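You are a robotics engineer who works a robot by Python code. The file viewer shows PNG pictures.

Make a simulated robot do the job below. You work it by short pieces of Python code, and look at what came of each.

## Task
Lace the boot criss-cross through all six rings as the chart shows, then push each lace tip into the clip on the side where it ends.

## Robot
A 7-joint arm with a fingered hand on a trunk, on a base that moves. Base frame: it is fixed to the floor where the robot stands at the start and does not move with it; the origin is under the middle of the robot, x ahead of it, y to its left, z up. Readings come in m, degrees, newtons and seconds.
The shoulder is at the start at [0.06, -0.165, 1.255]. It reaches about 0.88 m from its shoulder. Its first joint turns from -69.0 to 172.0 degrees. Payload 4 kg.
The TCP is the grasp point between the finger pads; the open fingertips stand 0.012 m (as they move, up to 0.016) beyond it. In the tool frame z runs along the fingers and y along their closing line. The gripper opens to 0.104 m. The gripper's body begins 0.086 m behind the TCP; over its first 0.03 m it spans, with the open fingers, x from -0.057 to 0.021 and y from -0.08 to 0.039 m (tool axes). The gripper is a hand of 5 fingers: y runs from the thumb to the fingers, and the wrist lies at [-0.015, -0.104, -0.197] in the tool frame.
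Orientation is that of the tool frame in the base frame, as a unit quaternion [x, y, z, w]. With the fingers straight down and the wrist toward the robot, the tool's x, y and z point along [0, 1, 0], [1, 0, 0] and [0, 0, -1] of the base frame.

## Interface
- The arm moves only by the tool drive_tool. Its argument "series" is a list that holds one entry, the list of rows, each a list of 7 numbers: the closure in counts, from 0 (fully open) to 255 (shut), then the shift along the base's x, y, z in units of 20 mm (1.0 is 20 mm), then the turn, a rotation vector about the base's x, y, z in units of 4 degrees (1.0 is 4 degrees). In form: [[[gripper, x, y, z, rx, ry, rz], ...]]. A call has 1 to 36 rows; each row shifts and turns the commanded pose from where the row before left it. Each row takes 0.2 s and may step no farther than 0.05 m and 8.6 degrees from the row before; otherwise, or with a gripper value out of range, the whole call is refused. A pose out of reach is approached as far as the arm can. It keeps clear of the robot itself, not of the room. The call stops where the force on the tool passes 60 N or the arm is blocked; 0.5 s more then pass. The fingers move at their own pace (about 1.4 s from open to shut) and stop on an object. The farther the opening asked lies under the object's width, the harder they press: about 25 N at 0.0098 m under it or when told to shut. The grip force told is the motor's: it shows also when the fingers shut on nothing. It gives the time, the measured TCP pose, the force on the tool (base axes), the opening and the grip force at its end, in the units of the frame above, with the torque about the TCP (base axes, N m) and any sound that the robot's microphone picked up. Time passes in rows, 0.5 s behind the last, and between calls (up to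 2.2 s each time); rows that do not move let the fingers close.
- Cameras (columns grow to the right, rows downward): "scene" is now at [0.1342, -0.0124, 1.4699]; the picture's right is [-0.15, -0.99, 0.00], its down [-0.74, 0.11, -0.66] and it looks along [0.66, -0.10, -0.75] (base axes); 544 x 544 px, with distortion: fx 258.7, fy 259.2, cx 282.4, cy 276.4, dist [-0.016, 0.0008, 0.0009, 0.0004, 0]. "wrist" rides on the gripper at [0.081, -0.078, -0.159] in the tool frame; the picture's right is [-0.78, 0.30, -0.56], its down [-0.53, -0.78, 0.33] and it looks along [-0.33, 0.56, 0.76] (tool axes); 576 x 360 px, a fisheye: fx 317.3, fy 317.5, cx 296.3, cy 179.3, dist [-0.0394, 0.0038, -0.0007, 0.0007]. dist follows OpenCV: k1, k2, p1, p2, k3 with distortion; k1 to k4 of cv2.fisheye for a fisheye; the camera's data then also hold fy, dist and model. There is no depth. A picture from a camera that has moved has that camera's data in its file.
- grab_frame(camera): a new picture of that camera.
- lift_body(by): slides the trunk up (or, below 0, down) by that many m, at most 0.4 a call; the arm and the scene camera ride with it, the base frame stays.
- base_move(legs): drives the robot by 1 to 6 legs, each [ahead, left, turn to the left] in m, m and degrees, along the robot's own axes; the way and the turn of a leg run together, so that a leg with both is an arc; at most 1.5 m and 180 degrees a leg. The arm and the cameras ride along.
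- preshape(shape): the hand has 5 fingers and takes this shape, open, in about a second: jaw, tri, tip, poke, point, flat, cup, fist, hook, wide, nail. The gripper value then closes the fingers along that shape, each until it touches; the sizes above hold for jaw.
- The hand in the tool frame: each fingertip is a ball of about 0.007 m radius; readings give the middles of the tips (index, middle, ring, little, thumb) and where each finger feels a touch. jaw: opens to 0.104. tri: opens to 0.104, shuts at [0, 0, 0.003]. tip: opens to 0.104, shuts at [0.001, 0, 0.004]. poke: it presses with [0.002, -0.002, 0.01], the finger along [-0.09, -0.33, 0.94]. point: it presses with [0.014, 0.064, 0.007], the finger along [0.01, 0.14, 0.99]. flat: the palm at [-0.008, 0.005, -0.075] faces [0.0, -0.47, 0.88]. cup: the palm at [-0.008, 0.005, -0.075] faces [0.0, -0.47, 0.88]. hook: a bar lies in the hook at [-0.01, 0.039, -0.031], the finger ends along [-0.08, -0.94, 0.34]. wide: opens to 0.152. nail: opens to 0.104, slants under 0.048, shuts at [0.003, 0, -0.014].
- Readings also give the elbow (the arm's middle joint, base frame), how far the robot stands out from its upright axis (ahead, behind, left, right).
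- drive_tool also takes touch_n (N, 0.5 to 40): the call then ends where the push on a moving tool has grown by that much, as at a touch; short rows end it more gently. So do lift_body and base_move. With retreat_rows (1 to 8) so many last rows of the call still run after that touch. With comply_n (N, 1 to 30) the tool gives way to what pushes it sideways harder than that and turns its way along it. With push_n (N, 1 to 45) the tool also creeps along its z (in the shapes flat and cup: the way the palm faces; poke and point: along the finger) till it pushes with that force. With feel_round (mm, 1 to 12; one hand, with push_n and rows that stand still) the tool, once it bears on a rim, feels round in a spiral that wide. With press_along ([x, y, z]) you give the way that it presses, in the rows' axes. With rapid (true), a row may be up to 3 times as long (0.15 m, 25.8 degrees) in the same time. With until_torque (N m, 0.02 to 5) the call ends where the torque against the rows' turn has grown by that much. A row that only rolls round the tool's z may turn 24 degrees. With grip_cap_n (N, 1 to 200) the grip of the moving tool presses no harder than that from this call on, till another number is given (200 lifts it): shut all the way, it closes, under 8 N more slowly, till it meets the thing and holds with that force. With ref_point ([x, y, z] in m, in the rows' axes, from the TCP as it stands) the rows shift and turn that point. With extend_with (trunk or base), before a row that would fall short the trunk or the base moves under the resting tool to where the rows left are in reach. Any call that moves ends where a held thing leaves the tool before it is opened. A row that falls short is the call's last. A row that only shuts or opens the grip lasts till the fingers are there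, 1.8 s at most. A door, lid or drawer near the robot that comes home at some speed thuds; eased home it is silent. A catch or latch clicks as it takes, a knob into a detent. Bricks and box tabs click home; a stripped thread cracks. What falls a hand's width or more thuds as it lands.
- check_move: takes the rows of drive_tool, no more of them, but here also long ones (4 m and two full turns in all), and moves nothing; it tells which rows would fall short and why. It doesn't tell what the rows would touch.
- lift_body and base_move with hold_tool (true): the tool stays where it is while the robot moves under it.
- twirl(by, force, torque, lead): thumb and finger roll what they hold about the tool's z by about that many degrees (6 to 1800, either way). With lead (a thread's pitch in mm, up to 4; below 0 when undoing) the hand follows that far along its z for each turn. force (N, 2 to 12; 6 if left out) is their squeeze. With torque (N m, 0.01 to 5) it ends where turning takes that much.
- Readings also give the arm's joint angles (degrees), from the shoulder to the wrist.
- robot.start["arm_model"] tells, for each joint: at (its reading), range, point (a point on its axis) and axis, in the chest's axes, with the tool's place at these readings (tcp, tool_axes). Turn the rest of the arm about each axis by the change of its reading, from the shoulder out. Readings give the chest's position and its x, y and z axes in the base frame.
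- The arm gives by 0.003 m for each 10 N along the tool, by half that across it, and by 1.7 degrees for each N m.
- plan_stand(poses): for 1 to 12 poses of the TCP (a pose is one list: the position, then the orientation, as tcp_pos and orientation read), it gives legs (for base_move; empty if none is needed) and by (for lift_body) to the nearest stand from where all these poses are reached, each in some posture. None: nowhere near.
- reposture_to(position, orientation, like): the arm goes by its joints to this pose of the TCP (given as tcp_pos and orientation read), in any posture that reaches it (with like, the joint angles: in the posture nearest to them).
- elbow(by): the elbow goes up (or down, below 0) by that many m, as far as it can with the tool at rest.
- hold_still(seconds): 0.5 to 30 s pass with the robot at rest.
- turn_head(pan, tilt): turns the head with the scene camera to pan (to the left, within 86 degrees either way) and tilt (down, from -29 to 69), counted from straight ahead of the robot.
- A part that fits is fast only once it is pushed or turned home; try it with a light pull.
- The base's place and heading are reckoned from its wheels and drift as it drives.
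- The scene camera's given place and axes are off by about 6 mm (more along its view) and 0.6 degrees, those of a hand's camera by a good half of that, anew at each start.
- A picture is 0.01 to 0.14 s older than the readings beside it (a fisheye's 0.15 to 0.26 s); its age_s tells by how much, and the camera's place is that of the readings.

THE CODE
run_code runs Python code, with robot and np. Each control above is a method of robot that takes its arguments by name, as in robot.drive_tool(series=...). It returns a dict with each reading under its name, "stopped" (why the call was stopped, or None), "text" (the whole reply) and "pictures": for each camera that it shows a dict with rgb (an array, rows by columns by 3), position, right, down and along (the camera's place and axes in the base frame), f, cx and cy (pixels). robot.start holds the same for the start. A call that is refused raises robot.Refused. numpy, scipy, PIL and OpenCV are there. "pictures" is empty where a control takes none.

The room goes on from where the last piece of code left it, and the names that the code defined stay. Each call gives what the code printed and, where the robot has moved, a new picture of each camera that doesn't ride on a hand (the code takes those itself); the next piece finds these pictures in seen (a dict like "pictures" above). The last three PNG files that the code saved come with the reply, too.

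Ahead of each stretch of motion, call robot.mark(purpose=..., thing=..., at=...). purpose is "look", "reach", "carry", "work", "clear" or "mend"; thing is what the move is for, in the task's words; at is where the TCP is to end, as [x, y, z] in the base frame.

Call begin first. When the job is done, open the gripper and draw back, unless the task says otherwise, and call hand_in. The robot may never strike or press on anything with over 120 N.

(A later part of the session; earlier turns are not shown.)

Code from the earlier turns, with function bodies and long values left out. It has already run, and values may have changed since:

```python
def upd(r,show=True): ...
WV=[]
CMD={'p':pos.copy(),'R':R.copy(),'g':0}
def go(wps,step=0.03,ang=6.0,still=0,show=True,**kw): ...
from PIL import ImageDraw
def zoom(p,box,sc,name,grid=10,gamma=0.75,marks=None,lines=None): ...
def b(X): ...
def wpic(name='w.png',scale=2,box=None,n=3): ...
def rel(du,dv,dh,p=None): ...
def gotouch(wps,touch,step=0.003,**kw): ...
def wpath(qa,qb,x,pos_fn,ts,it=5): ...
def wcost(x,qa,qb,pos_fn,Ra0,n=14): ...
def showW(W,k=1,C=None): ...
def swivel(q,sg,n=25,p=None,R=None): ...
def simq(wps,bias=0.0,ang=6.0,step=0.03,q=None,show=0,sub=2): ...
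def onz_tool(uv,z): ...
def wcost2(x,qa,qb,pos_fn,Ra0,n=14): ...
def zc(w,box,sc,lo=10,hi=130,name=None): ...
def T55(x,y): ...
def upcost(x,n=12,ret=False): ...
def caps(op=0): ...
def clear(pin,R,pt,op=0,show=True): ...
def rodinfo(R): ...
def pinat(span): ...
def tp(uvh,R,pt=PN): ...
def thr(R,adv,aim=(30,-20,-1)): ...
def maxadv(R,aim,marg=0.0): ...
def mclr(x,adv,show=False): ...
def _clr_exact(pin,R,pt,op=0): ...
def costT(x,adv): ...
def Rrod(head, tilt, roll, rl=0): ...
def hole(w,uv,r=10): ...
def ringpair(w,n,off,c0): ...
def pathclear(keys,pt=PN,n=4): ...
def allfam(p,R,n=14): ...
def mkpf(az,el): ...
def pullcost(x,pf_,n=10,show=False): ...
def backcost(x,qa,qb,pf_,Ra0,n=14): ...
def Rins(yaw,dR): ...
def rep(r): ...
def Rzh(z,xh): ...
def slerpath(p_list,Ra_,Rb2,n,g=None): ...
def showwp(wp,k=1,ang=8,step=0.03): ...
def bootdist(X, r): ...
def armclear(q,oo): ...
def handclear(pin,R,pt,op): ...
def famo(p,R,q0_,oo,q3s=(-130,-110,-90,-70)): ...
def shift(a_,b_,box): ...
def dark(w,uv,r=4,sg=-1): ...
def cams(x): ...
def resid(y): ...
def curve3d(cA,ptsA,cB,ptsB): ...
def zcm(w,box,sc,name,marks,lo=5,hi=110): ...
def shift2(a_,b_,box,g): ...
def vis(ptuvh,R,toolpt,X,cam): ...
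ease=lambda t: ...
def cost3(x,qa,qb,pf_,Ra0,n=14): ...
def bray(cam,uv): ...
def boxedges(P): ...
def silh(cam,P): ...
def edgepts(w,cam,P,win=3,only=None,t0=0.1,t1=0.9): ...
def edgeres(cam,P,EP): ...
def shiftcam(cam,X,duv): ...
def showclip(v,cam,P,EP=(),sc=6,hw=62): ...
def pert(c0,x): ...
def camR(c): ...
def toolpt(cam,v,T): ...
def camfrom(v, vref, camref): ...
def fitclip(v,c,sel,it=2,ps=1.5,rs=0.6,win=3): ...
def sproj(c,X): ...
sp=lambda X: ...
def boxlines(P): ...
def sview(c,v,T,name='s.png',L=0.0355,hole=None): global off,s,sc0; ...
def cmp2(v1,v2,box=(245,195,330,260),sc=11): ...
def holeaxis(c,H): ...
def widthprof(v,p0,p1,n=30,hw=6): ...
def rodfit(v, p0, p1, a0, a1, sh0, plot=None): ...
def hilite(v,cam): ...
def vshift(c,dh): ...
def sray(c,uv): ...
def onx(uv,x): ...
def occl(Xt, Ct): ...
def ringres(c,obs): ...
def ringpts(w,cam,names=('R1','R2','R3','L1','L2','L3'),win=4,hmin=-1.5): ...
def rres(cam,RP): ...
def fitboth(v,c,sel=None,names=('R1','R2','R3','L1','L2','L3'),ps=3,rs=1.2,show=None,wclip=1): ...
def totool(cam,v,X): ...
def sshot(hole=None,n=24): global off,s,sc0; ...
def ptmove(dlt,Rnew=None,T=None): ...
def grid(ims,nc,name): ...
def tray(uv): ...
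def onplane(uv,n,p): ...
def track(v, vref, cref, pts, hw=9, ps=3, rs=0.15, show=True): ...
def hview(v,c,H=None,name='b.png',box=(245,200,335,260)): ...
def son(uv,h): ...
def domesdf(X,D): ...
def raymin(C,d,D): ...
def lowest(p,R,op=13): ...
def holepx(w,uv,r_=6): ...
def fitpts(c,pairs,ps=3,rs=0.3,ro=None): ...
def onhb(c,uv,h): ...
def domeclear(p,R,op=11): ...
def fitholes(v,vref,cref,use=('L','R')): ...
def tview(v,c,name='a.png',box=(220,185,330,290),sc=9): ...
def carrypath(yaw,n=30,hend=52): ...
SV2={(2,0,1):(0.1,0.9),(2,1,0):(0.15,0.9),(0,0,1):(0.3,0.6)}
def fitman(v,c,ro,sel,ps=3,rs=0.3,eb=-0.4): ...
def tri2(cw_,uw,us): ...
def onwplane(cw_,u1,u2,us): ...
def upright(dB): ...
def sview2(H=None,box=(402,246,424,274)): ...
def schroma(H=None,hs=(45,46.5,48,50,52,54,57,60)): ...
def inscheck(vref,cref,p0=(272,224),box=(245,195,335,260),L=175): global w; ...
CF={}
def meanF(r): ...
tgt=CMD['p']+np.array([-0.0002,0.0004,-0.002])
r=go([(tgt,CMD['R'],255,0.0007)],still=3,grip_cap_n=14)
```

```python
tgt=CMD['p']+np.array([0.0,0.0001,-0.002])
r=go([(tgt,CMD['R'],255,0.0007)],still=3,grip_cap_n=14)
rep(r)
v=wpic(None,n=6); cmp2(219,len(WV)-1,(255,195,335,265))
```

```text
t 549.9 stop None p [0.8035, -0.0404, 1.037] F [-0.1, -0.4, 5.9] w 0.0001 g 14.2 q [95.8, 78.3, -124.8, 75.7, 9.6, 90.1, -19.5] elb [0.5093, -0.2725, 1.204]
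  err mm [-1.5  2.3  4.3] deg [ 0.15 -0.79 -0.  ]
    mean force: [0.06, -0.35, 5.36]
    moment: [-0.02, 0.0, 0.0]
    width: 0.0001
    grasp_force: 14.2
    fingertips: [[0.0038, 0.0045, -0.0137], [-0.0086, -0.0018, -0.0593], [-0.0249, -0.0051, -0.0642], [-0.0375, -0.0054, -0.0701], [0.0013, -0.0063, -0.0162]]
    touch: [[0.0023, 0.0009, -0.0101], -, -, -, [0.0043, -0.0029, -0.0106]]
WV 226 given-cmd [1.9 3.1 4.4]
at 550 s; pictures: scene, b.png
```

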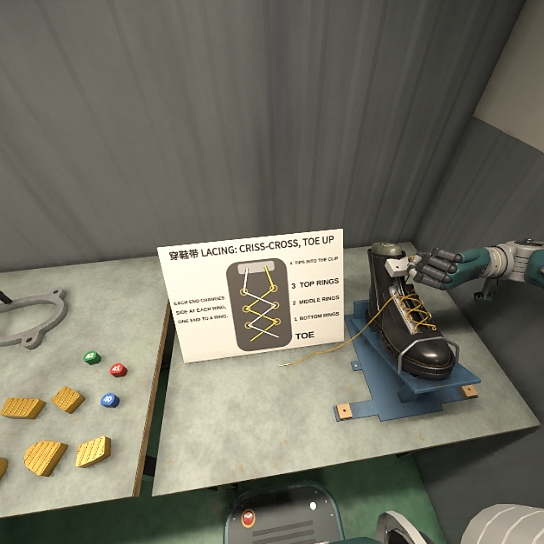

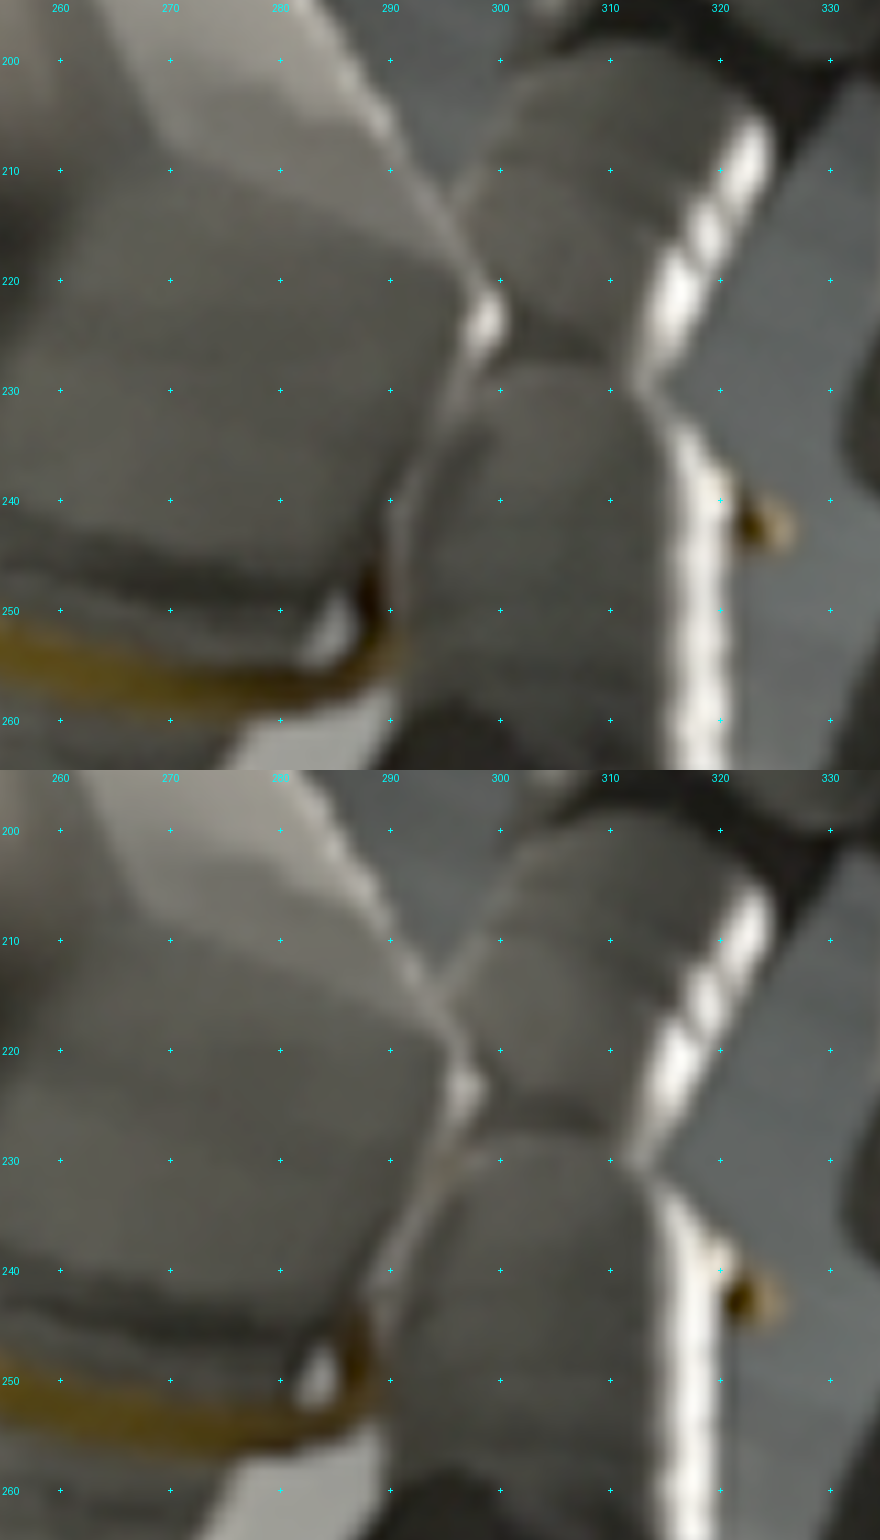

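```python
ims=[zoom(WV[k],(272,210,332,255),8,None,gamma=0.55) for k in (211,212,213,214,215,216,217,219,220,222,223,226)]
for k,I in zip((211,212,213,214,215,216,217,219,220,222,223,226),ims): ImageDraw.Draw(I).text((200,20),'WV%d'%k,fill=(255,255,0))
grid(ims,3,'b.png')
for k in (211,222):
    rodfit(k,(281,224.3),(292,228.8),1.0,11,5)
for k in range(211,227): print(k,WV[k]['tips'][0],WV[k]['tips'][4])
```

```text
211 shoulder [202.62 192.14] slope 21.61 w [1505.05    6.91    0.98]
222 shoulder [286.2  226.61] slope 23.17 w [5.84 7.56 1.03]
211 [0.0026, 0.0109, -0.0144] [0.0025, -0.0118, -0.0152]
212 [0.0038, 0.0045, -0.0137] [0.0017, -0.0071, -0.0163]
213 [0.0038, 0.0045, -0.0137] [0.0017, -0.0071, -0.0163]
214 [0.0038, 0.0045, -0.0137] [0.0012, -0.0063, -0.0159]
215 [0.0038, 0.0045, -0.0137] [0.0018, -0.0082, -0.0164]
216 [0.0038, 0.0045, -0.0137] [0.0018, -0.0082, -0.0164]
217 [0.0038, 0.0045, -0.0137] [0.001, -0.0067, -0.0161]
218 [0.0038, 0.0045, -0.0137] [0.001, -0.0067, -0.0161]
219 [0.0038, 0.0045, -0.0137] [0.001, -0.0067, -0.0161]
220 [0.0038, 0.0045, -0.0137] [0.002, -0.008, -0.0158]
221 [0.0038, 0.0045, -0.0137] [0.0018, -0.0069, -0.0165]
222 [0.0038, 0.0045, -0.0137] [0.0018, -0.0069, -0.0165]
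223 [0.0038, 0.0045, -0.0137] [0.0018, -0.0069, -0.0165]
224 [0.0038, 0.0045, -0.0137] [0.0013, -0.0063, -0.0162]
225 [0.0038, 0.0045, -0.0137] [0.0013, -0.0063, -0.0162]
226 [0.0038, 0.0045, -0.0137] [0.0013, -0.0063, -0.0162]
at 550 s; pictures: b.png
```

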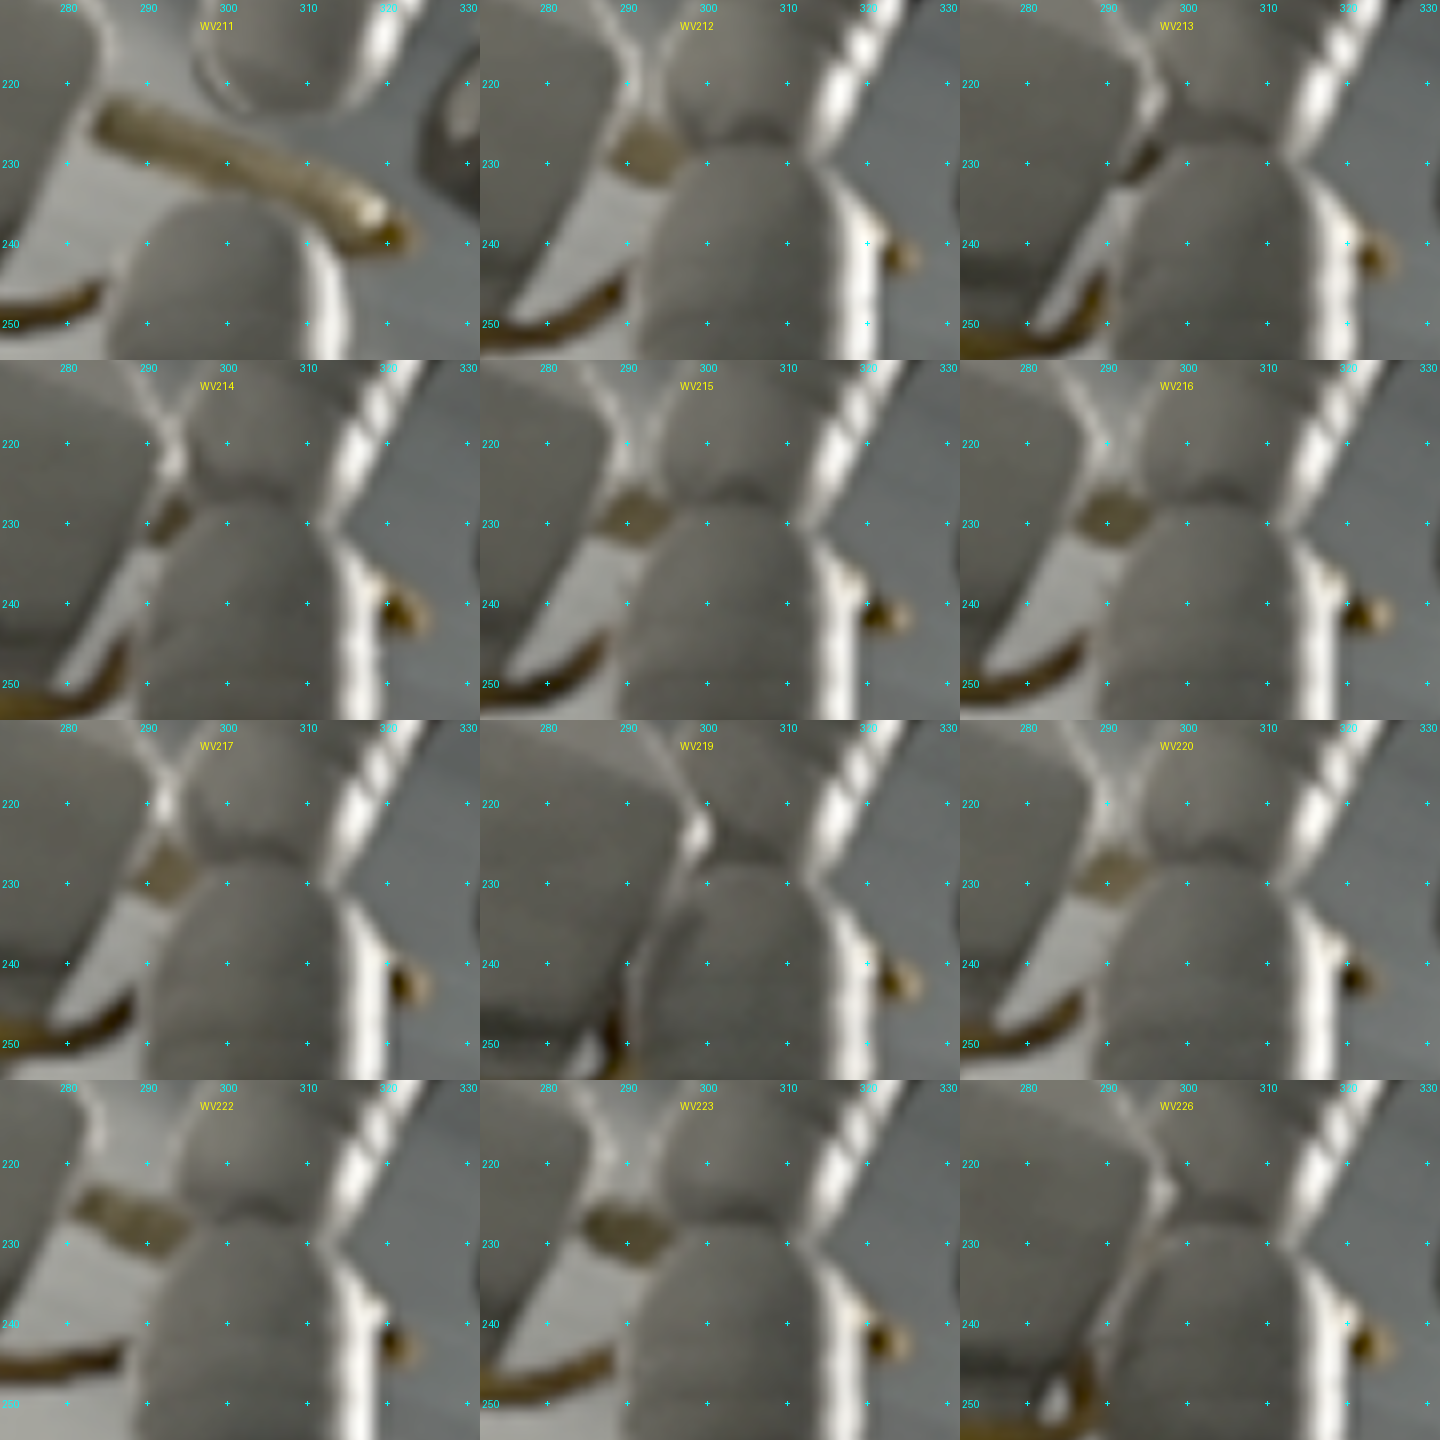

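```python
p1=rel(0,0,1.5);p2=rel(0,0,6.5)
robot.mark(purpose="mend",thing="right lace tip: fresh hold higher up",at=[float(x) for x in p2])
r=go([(p1,CMD['R'],255,0.001),(p1,CMD['R'],226)],still=2,grip_cap_n=14)
rep(r)
r=go([(p2,CMD['R'],226,0.002)],still=2)
rep(r)
v=wpic('w.png',n=10); cmp2(211,len(WV)-1,(255,195,335,265))
```

```text
t 551.6 stop None p [0.8053, -0.0409, 1.0372] F [-0.3, -0.2, 2.4] w 0.0131 g 0.0 q [95.9, 78.5, -124.7, 76.0, 9.3, 89.9, -19.3] elb [0.5061, -0.2713, 1.201]
  err mm [0.3 1.8 3. ] deg [ 0.05 -0.75  0.11]
    mean force: [-0.68, -0.12, 1.62]
    moment: [-0.06, -0.01, 0.0]
    width: 0.0131
    grasp_force: 0.0
    fingertips: [[0.0028, 0.0135, -0.0129], [-0.0084, -0.0042, -0.0475], [-0.0241, -0.0066, -0.0561], [-0.0362, -0.008, -0.0617], [0.0021, -0.0148, -0.0142]]
    touch: [-, -, -, -, [0.0107, -0.0154, -0.0144]]
t 553.3 stop None p [0.8047, -0.041, 1.042] F [0.0, 0.2, -0.5] w 0.0122 g 0.1 q [96.3, 78.8, -124.3, 76.2, 9.0, 89.9, -18.5] elb [0.5072, -0.2715, 1.2042]
  err mm [-0.3  1.7  2.8] deg [ 0.05 -0.75  0.11]
    mean force: [0.16, -0.07, -0.09]
    moment: [-0.02, -0.02, -0.01]
    width: 0.0122
    grasp_force: 0.1
    fingertips: [[0.0028, 0.0135, -0.0129], [-0.0084, -0.0042, -0.0475], [-0.0241, -0.0066, -0.0561], [-0.0362, -0.008, -0.0617], [0.003, -0.0141, -0.0152]]
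WV 227 given-cmd [1.2 2.7 2. ]
at 553 s; pictures: scene, w.png, b.png
```

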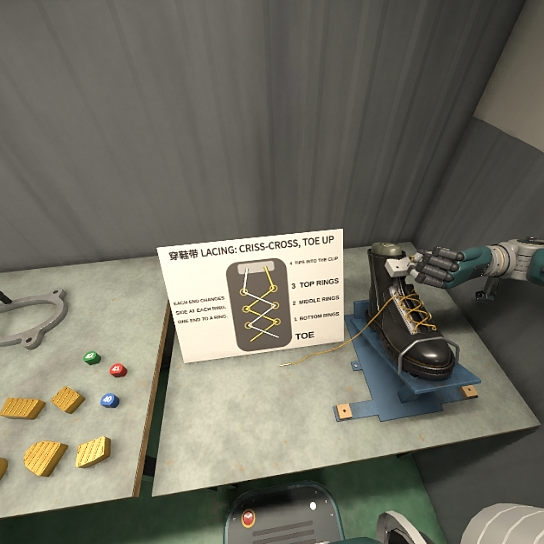

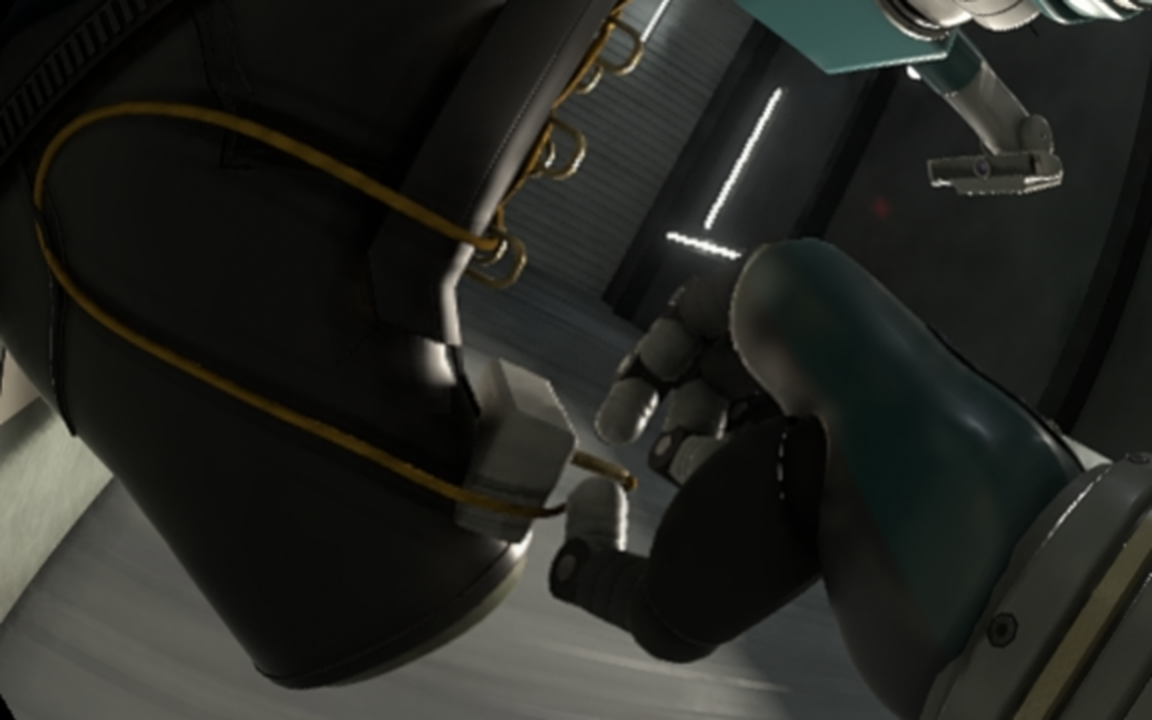

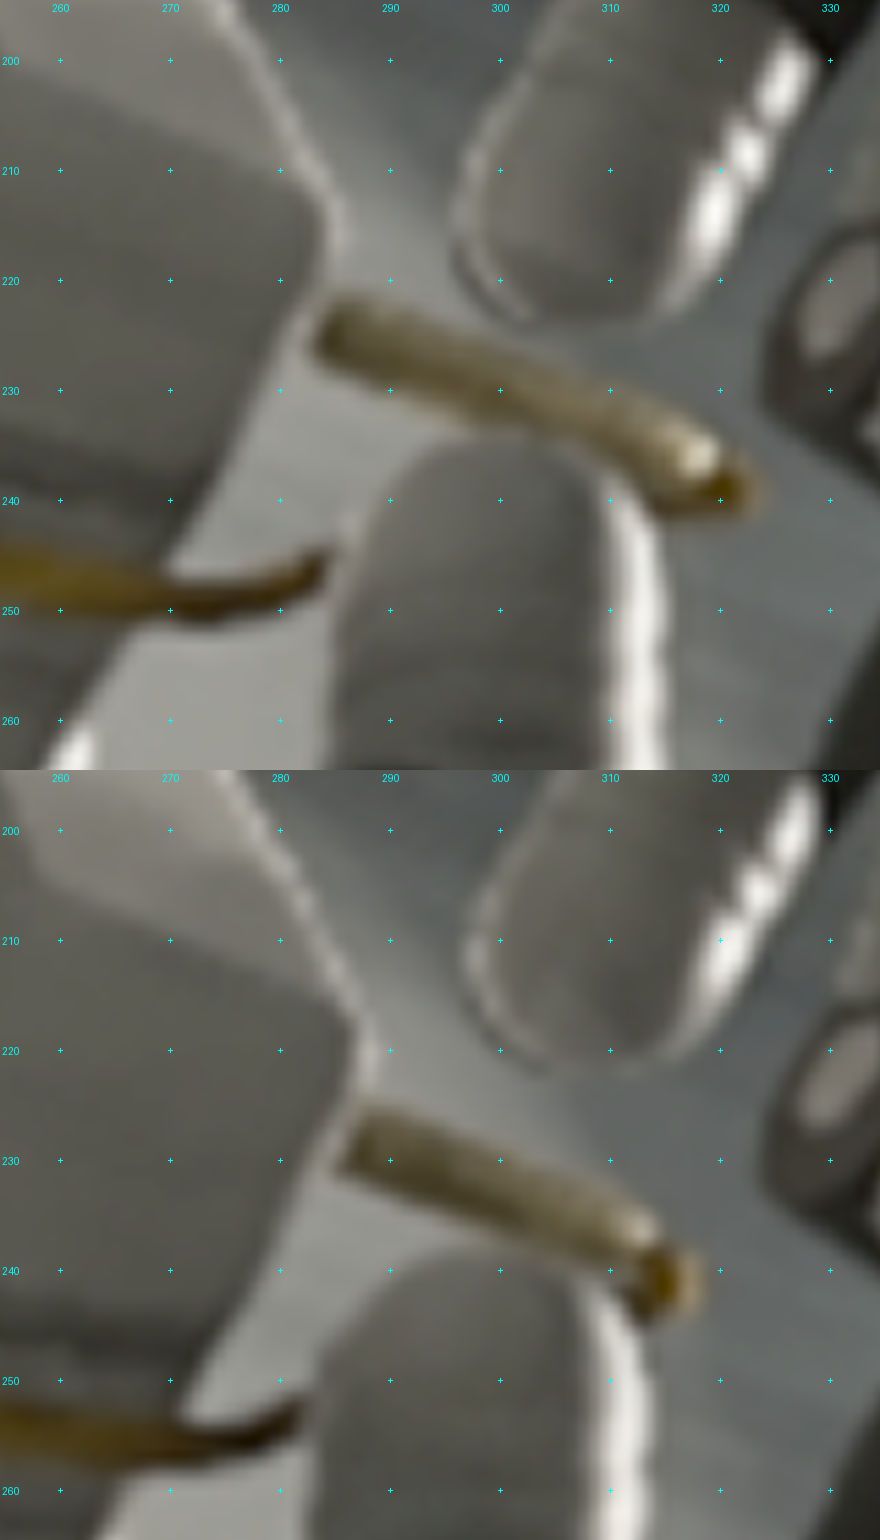

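```python
p1=rel(0.7,0.7,1.2)
robot.mark(purpose="work",thing="right lace tip into its clip",at=[float(x) for x in rel(0.7,0.7,-3)])
r=go([(p1,CMD['R'],226,0.002),(p1,CMD['R'],255)],still=4,grip_cap_n=14)
rep(r)
v=wpic(None,n=6);v1=len(WV)-1
fm=meanF(r)
if 'snap' not in r['text']:
    p2=CMD['p']+np.array([fm[0]*0.0004,fm[1]*0.0004,-0.0045])
    r=go([(p2,CMD['R'],255,0.0009)],still=3,grip_cap_n=14);rep(r)
    v=wpic(None,n=6)
cmp2(v1,len(WV)-1,(255,195,335,265))
```

```text
t 555.2 stop None p [0.8034, -0.041, 1.0421] F [-0.9, -0.6, 1.8] w 0.0 g 14.4 q [96.4, 78.8, -124.2, 76.3, 9.0, 89.7, -18.3] elb [0.5072, -0.2715, 1.2042]
  err mm [-2.2  0.9  1.7] deg [ 0.05 -0.75  0.11]
    mean force: [-1.08, -0.49, 0.91]
    moment: [0.01, 0.0, 0.02]
    width: 0.0
    grasp_force: 14.4
    fingertips: [[0.0036, 0.0034, -0.0142], [-0.0081, -0.0045, -0.0561], [-0.0252, -0.0064, -0.0629], [-0.0364, -0.0074, -0.0689], [0.0015, -0.0083, -0.0165]]
    touch: [[0.0033, 0.0004, -0.0108], -, -, -, [0.0039, -0.0028, -0.0105]]
WV 228 given-cmd [-0.1  2.4  2.1]
t 557.1 stop None p [0.8034, -0.0407, 1.04] F [-0.9, -0.4, 7.0] w 0.0 g 14.0 q [95.9, 78.6, -124.2, 76.0, 9.2, 89.9, -18.9] elb [0.507, -0.268, 1.2046]
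  err mm [-1.7  1.4  4.1] deg [ 0.15 -0.79 -0.  ]
    mean force: [-1.1, -0.57, 7.12]
    moment: [-0.07, 0.04, -0.02]
    width: 0.0
    grasp_force: 14.0
    fingertips: [[0.0036, 0.0034, -0.0142], [-0.0079, -0.0019, -0.059], [-0.0252, -0.0048, -0.0653], [-0.0375, -0.0057, -0.0702], [0.0012, -0.0086, -0.0163]]
    touch: [[0.0028, -0.0004, -0.0114], -, -, -, [0.0028, -0.003, -0.011]]
WV 229 given-cmd [1.3 2.8 3.5]
at 557 s; pictures: scene, b.png
```

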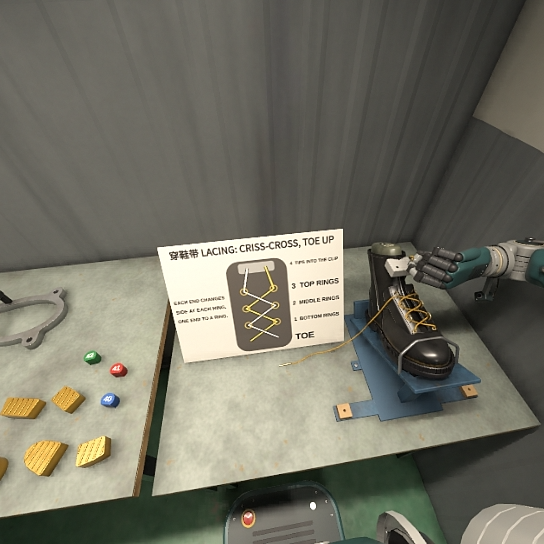

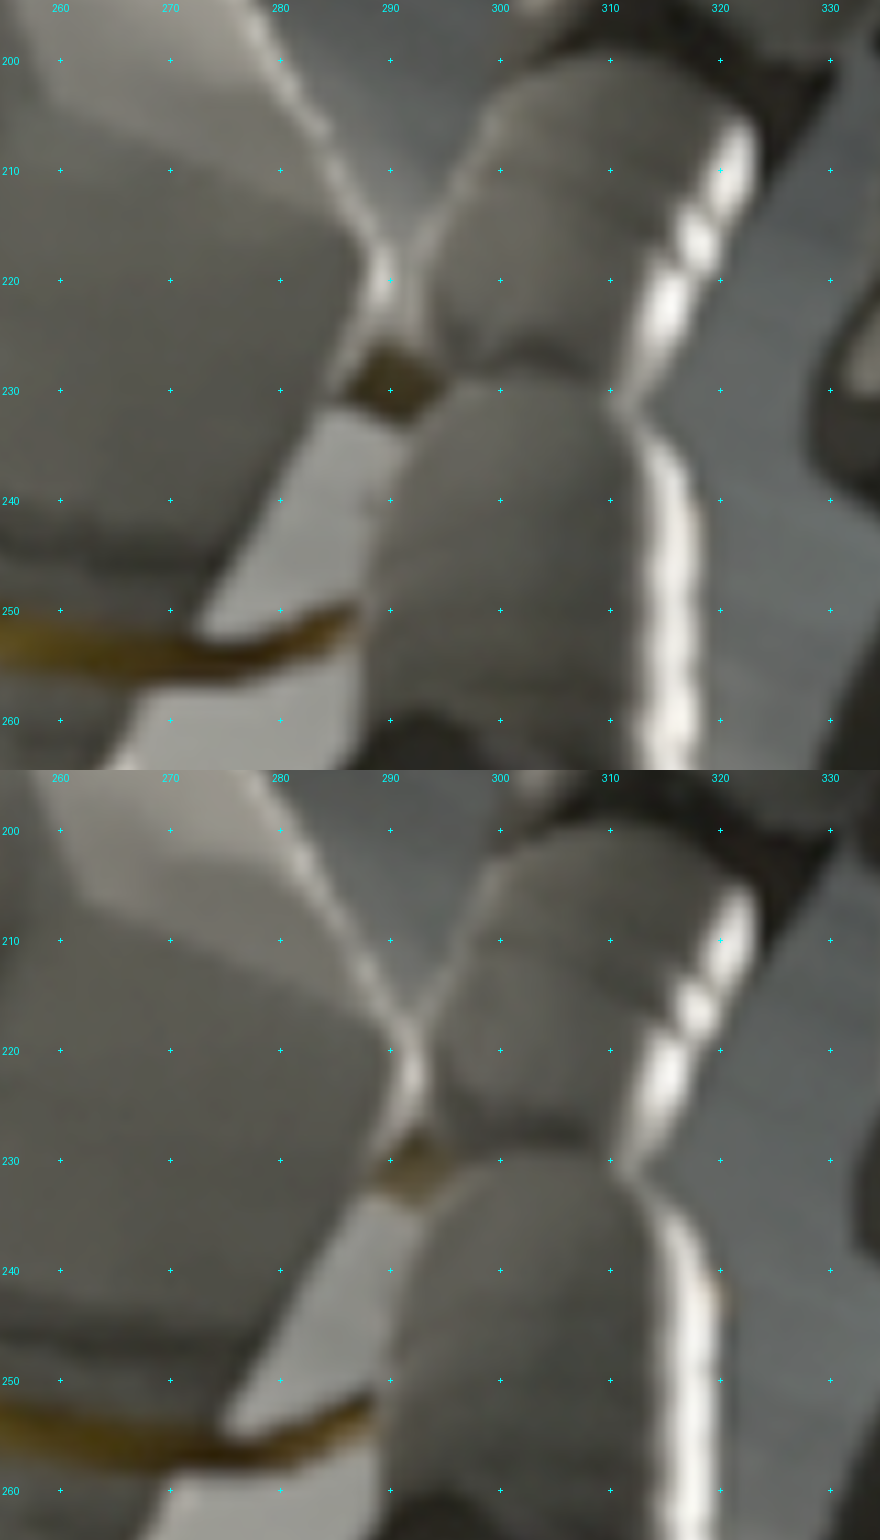

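```python
p2=CMD['p']+np.array([-0.0007,-0.0004,-0.0027])
r=go([(p2,CMD['R'],255,0.0007)],still=3,grip_cap_n=14);rep(r)
v=wpic(None,n=6)
cmp2(229,len(WV)-1,(255,195,335,265))
```

```text
t 558.8 stop None p [0.8042, -0.0407, 1.0391] F [-1.6, -0.6, 8.4] w 0.0 g 14.2 q [95.6, 78.4, -124.2, 75.8, 9.4, 90.0, -19.1] elb [0.5091, -0.2746, 1.2027]
  err mm [-0.2  1.8  5.9] deg [ 0.22 -0.74 -0.08]
    mean force: [-1.59, -0.82, 8.3]
    moment: [-0.07, 0.04, 0.0]
    width: 0.0
    grasp_force: 14.2
    fingertips: [[0.0036, 0.0034, -0.0142], [-0.0079, -0.0019, -0.059], [-0.0252, -0.0048, -0.0653], [-0.0375, -0.0057, -0.0702], [0.0012, -0.0086, -0.0163]]
    touch: [[0.0031, 0.0003, -0.0102], -, -, -, [0.0021, -0.0029, -0.0113]]
WV 230 given-cmd [0.9 1.9 7.1]
at 559 s; pictures: scene, b.png
```

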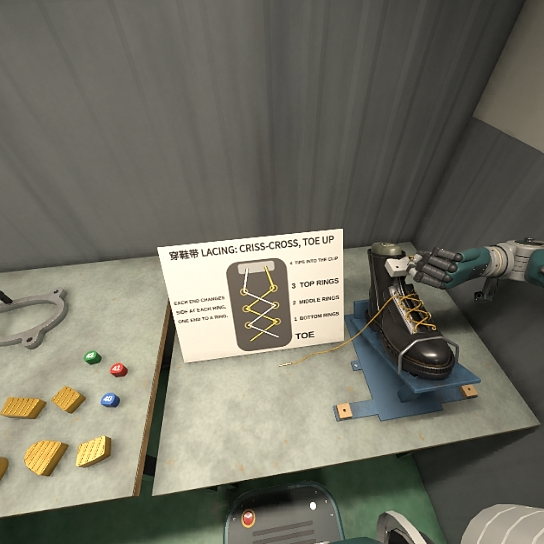

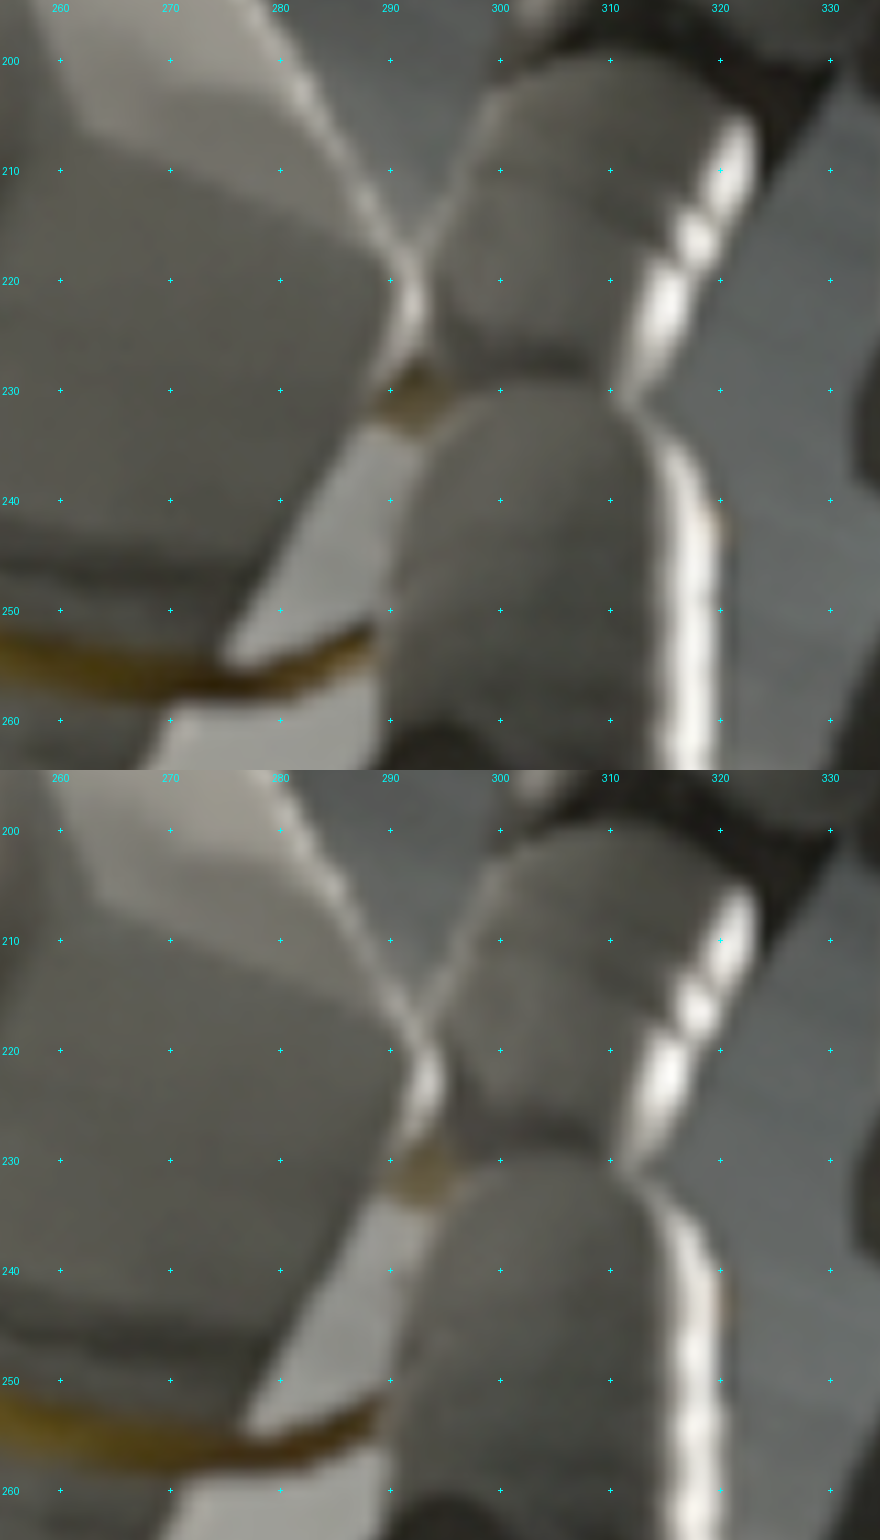

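```python
p2=CMD['p']+np.array([-0.0012,-0.0005,-0.0028])
r=go([(CMD['p']+np.array([-0.0012,-0.0005,-0.0005]),CMD['R'],255,0.0008),(p2,CMD['R'],255,0.0007)],still=3,grip_cap_n=14);rep(r)
v=wpic(None,n=6)
cmp2(230,len(WV)-1,(255,195,335,265))
```

```text
t 560.7 stop None p [0.8034, -0.0409, 1.0369] F [-0.4, -0.8, 10.7] w 0.0 g 13.5 q [95.2, 78.4, -124.1, 75.8, 9.4, 90.0, -19.6] elb [0.5091, -0.2746, 1.2027]
  err mm [0.2 2.1 6.5] deg [ 0.23 -0.93 -0.01]
    mean force: [0.33, -0.72, 11.0]
    moment: [-0.1, 0.06, 0.04]
    width: 0.0
    grasp_force: 13.5
    fingertips: [[0.0036, 0.0034, -0.0142], [-0.0079, -0.0019, -0.059], [-0.0254, -0.0034, -0.0665], [-0.0375, -0.0057, -0.0702], [0.0012, -0.0086, -0.0163]]
    touch: [[0.0026, -0.0004, -0.0103], -, -, -, [0.0024, -0.0033, -0.0105]]
WV 231 given-cmd [1.5 3.  6.8]
at 561 s; pictures: scene, b.png
```

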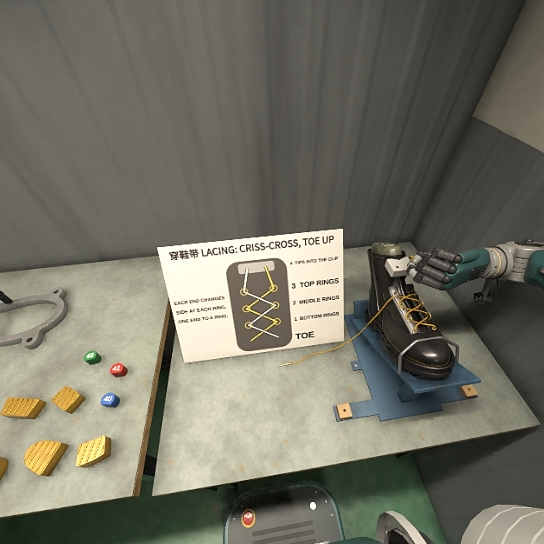

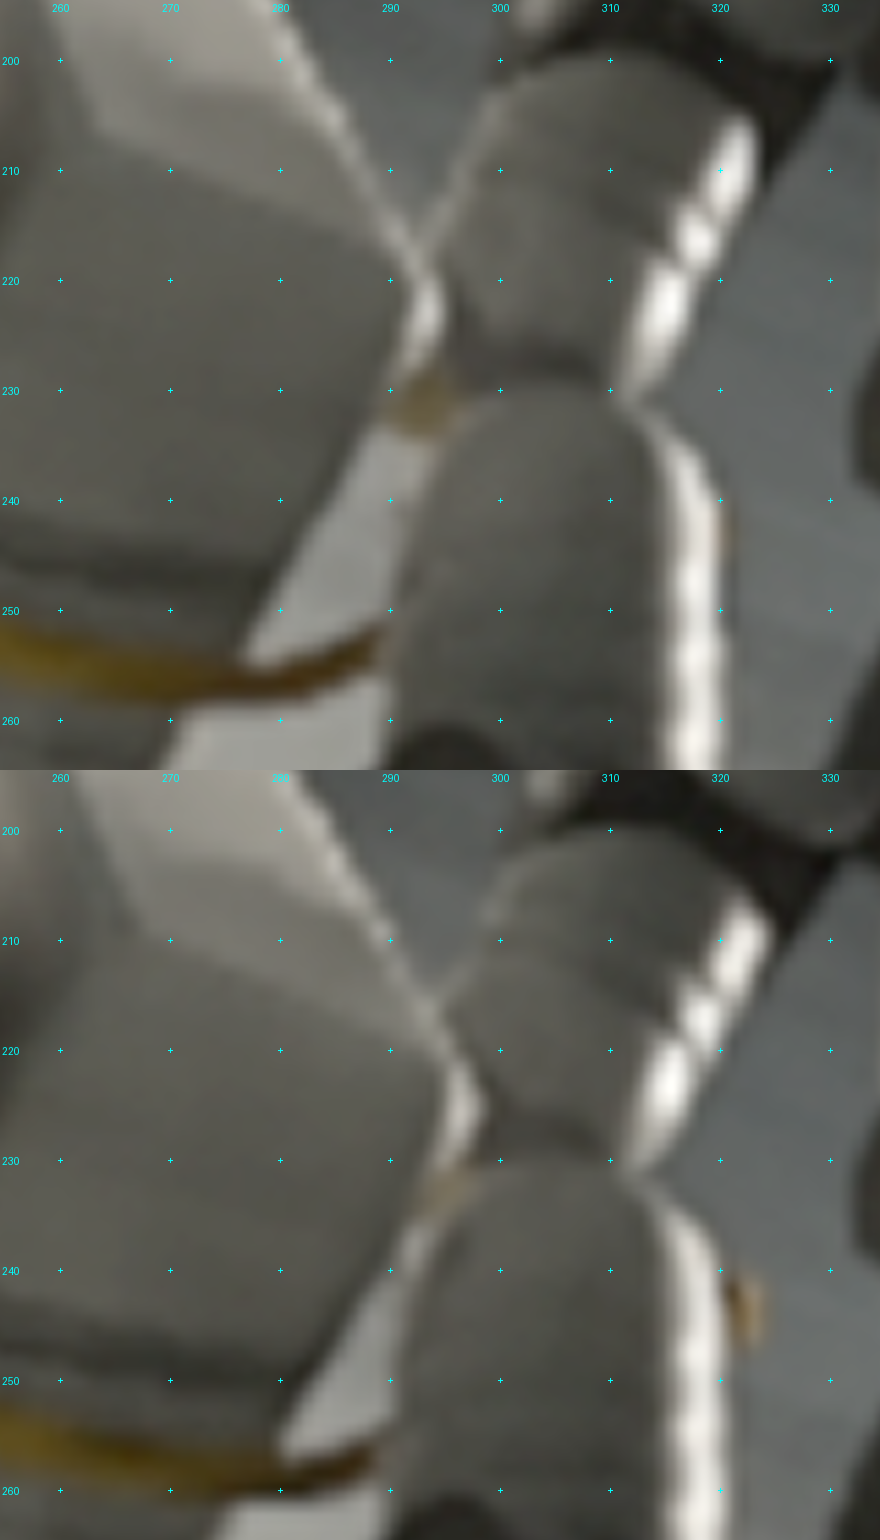

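```python
p2=CMD['p']+np.array([0.0008,0.0002,0.0062])
robot.mark(purpose="work",thing="right lace tip: light pull to check the clip",at=[float(x) for x in p2+np.array([0,0,0.003])])
r=go([(p2,CMD['R'],255,0.0015)],still=3,grip_cap_n=14);rep(r)
v=wpic(None,n=6);v1=len(WV)-1
fz=meanF(r)[2]
r=gotouch([(rel(0,0,4.5),CMD['R'],255,0.0004)],max(fz,0)+1.5,grip_cap_n=14);rep(r);print(r['stopped'])
r=upd(robot.hold_still(seconds=0.5));rep(r)
v=wpic(None,n=6)
cmp2(v1,len(WV)-1,(255,195,335,265))
```

```text
t 562.6 stop None p [0.804, -0.0405, 1.0377] F [0.4, -0.4, 0.0] w 0.0 g 14.1 q [95.5, 78.8, -123.9, 76.3, 9.0, 89.8, -19.0] elb [0.5073, -0.2733, 1.2003]
  err mm [-0.   2.3  1.1] deg [ 0.15 -0.79 -0.  ]
    mean force: [0.98, -0.04, 0.85]
    moment: [0.03, -0.01, 0.02]
    width: 0.0
    grasp_force: 14.1
    fingertips: [[0.0036, 0.0034, -0.0142], [-0.0079, -0.0019, -0.059], [-0.0254, -0.0034, -0.0665], [-0.0375, -0.0057, -0.0702], [0.0014, -0.008, -0.0159]]
    touch: [[0.0022, -0.0015, -0.0106], -, -, -, [0.0026, -0.0028, -0.0117]]
WV 232 given-cmd [1.4 2.7 1.9]
t 565.9 stop None p [0.8022, -0.041, 1.042] F [2.3, -0.7, 0.7] w 0.0 g 13.8 q [95.9, 79.3, -123.4, 76.8, 8.6, 89.6, -18.2] elb [0.5022, -0.2751, 1.2051]
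    moment: [0.04, -0.06, 0.02]
    width: 0.0
    grasp_force: 13.8
    fingertips: [[0.0036, 0.0034, -0.0142], [-0.0079, -0.0019, -0.059], [-0.0254, -0.0034, -0.0665], [-0.0375, -0.0057, -0.0702], [0.0021, -0.0085, -0.0163]]
    touch: [[0.0014, -0.0017, -0.0099], -, -, -, [0.005, -0.0042, -0.01]]
None
t 566.4 stop None p [0.8022, -0.041, 1.0424] F [1.2, 0.2, 0.0] w 0.0 g 14.5 q [96.0, 79.3, -123.4, 76.8, 8.6, 89.6, -18.2] elb [0.5022, -0.2751, 1.2051]
    mean force: [1.45, 0.07, 0.18]
    moment: [0.03, -0.07, -0.02]
    width: 0.0
    grasp_force: 14.5
    fingertips: [[0.0036, 0.0034, -0.0142], [-0.0079, -0.0019, -0.059], [-0.0254, -0.0034, -0.0665], [-0.0375, -0.0057, -0.0702], [0.0021, -0.0085, -0.0163]]
    touch: [[0.0019, -0.0009, -0.0103], -, -, -, [0.0053, -0.0037, -0.0098]]
WV 233 given-cmd [-0.1  1.8  1.8]
at 566 s; pictures: scene, b.png
```

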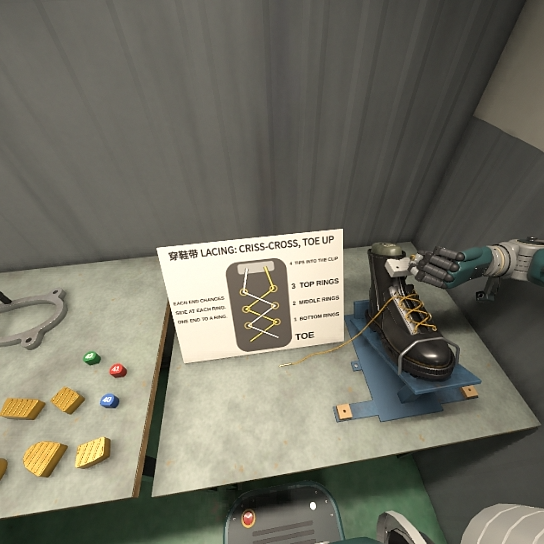

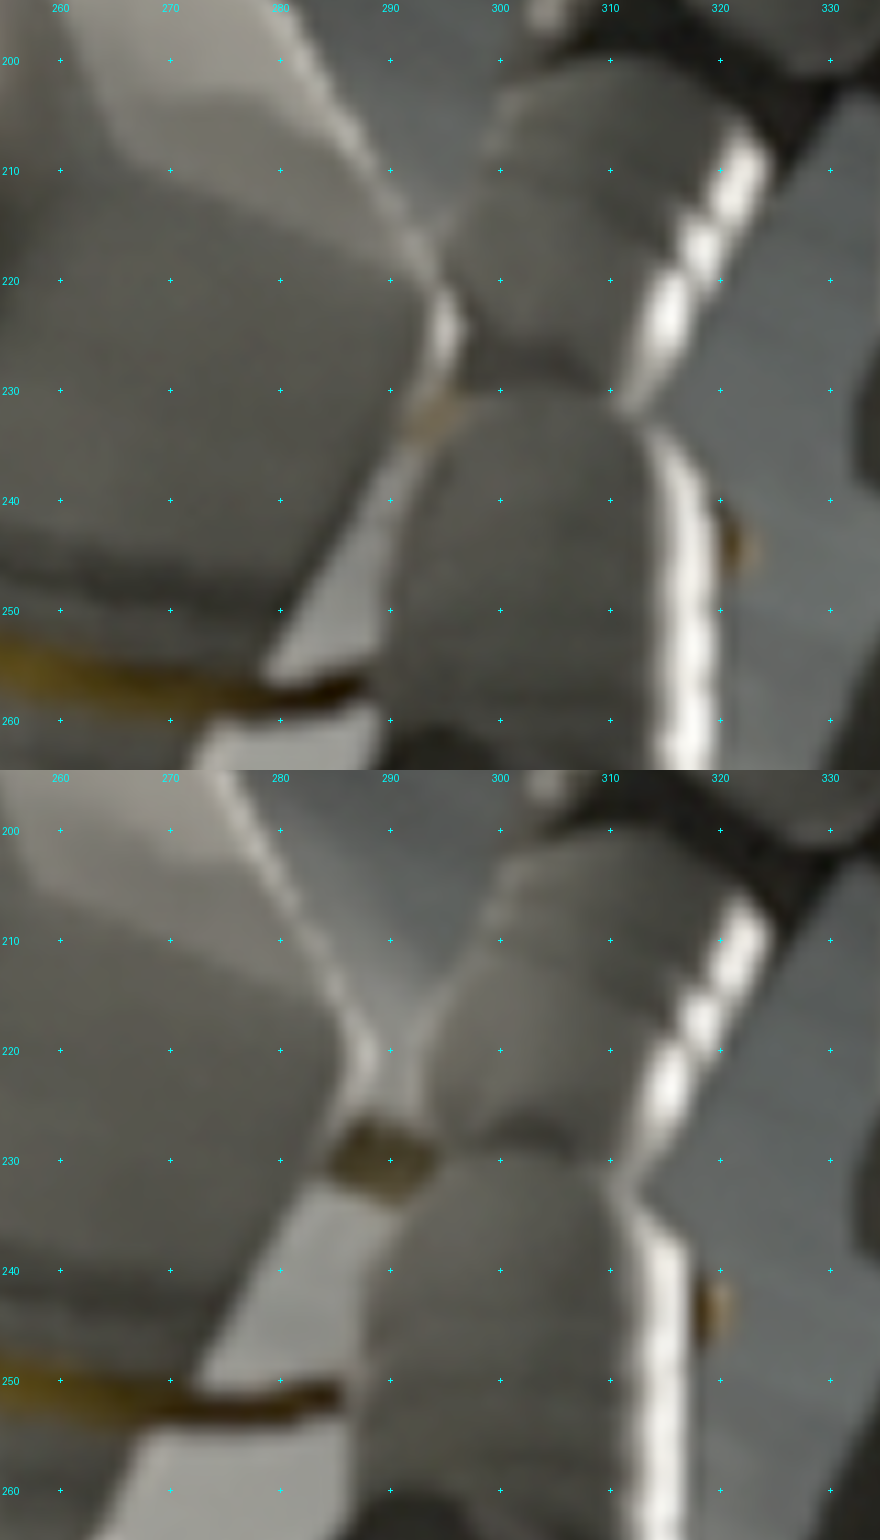

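```python
p1=CMD['p']+np.array([0.0012,0.0002,0.001]);p2=p1+np.array([0,0,0.0045])
robot.mark(purpose="mend",thing="right lace tip: back to the clip's mouth to seat it afresh",at=[float(x) for x in p2+np.array([0,0,0.006])])
r=go([(p1,CMD['R'],255,0.0008),(p2,CMD['R'],255,0.001)],still=3,grip_cap_n=4);rep(r)
v=wpic(None,n=10);vv=len(WV)-1
c_,EP=fitman(vv,camfrom(vv,222,CF[222]),None,SV2,ps=1.5,rs=0.2,eb=-0.3);CF[vv]=c_
S=rodfit(vv,(280,225),(292,230),1.0,11.5,6)
hview(vv,c_)
```

```text
t 568.5 stop None p [0.8031, -0.0406, 1.047] F [-1.5, -0.4, -4.5] w 0.0 g 4.3 q [96.4, 79.4, -123.0, 76.8, 8.4, 89.6, -17.2] elb [0.5022, -0.2751, 1.2051]
  err mm [-2.1  2.   0.4] deg [ 0.27 -0.81  0.1 ]
    mean force: [-1.52, 0.32, -4.74]
    moment: [0.04, -0.01, -0.04]
    width: 0.0
    grasp_force: 4.3
    fingertips: [[0.0036, 0.0034, -0.0142], [-0.0084, -0.0032, -0.0562], [-0.0261, -0.0059, -0.0628], [-0.0356, -0.007, -0.0683], [0.0045, -0.0104, -0.0149]]
    touch: [[0.0014, -0.0005, -0.01], -, -, -, [0.0038, -0.0043, -0.0121]]
WV 234 given-cmd [0.4 1.9 1.7]
[-0.47 -0.34 -0.44] [0.01 0.04 0.03] -0.49 cam [  18.3 -169.8  -15.9]  [-0.7 -0.6 -0.6  2.6 -0.4 -0.7 -0.6 -0.3 -0.4 -0.6 -0.3 -0.4 -0.8 -0.6]
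234 shoulder [285.18 228.4 ] slope 23.73 w [7.66 7.37 1.05]
at 569 s; pictures: scene, b.png
```

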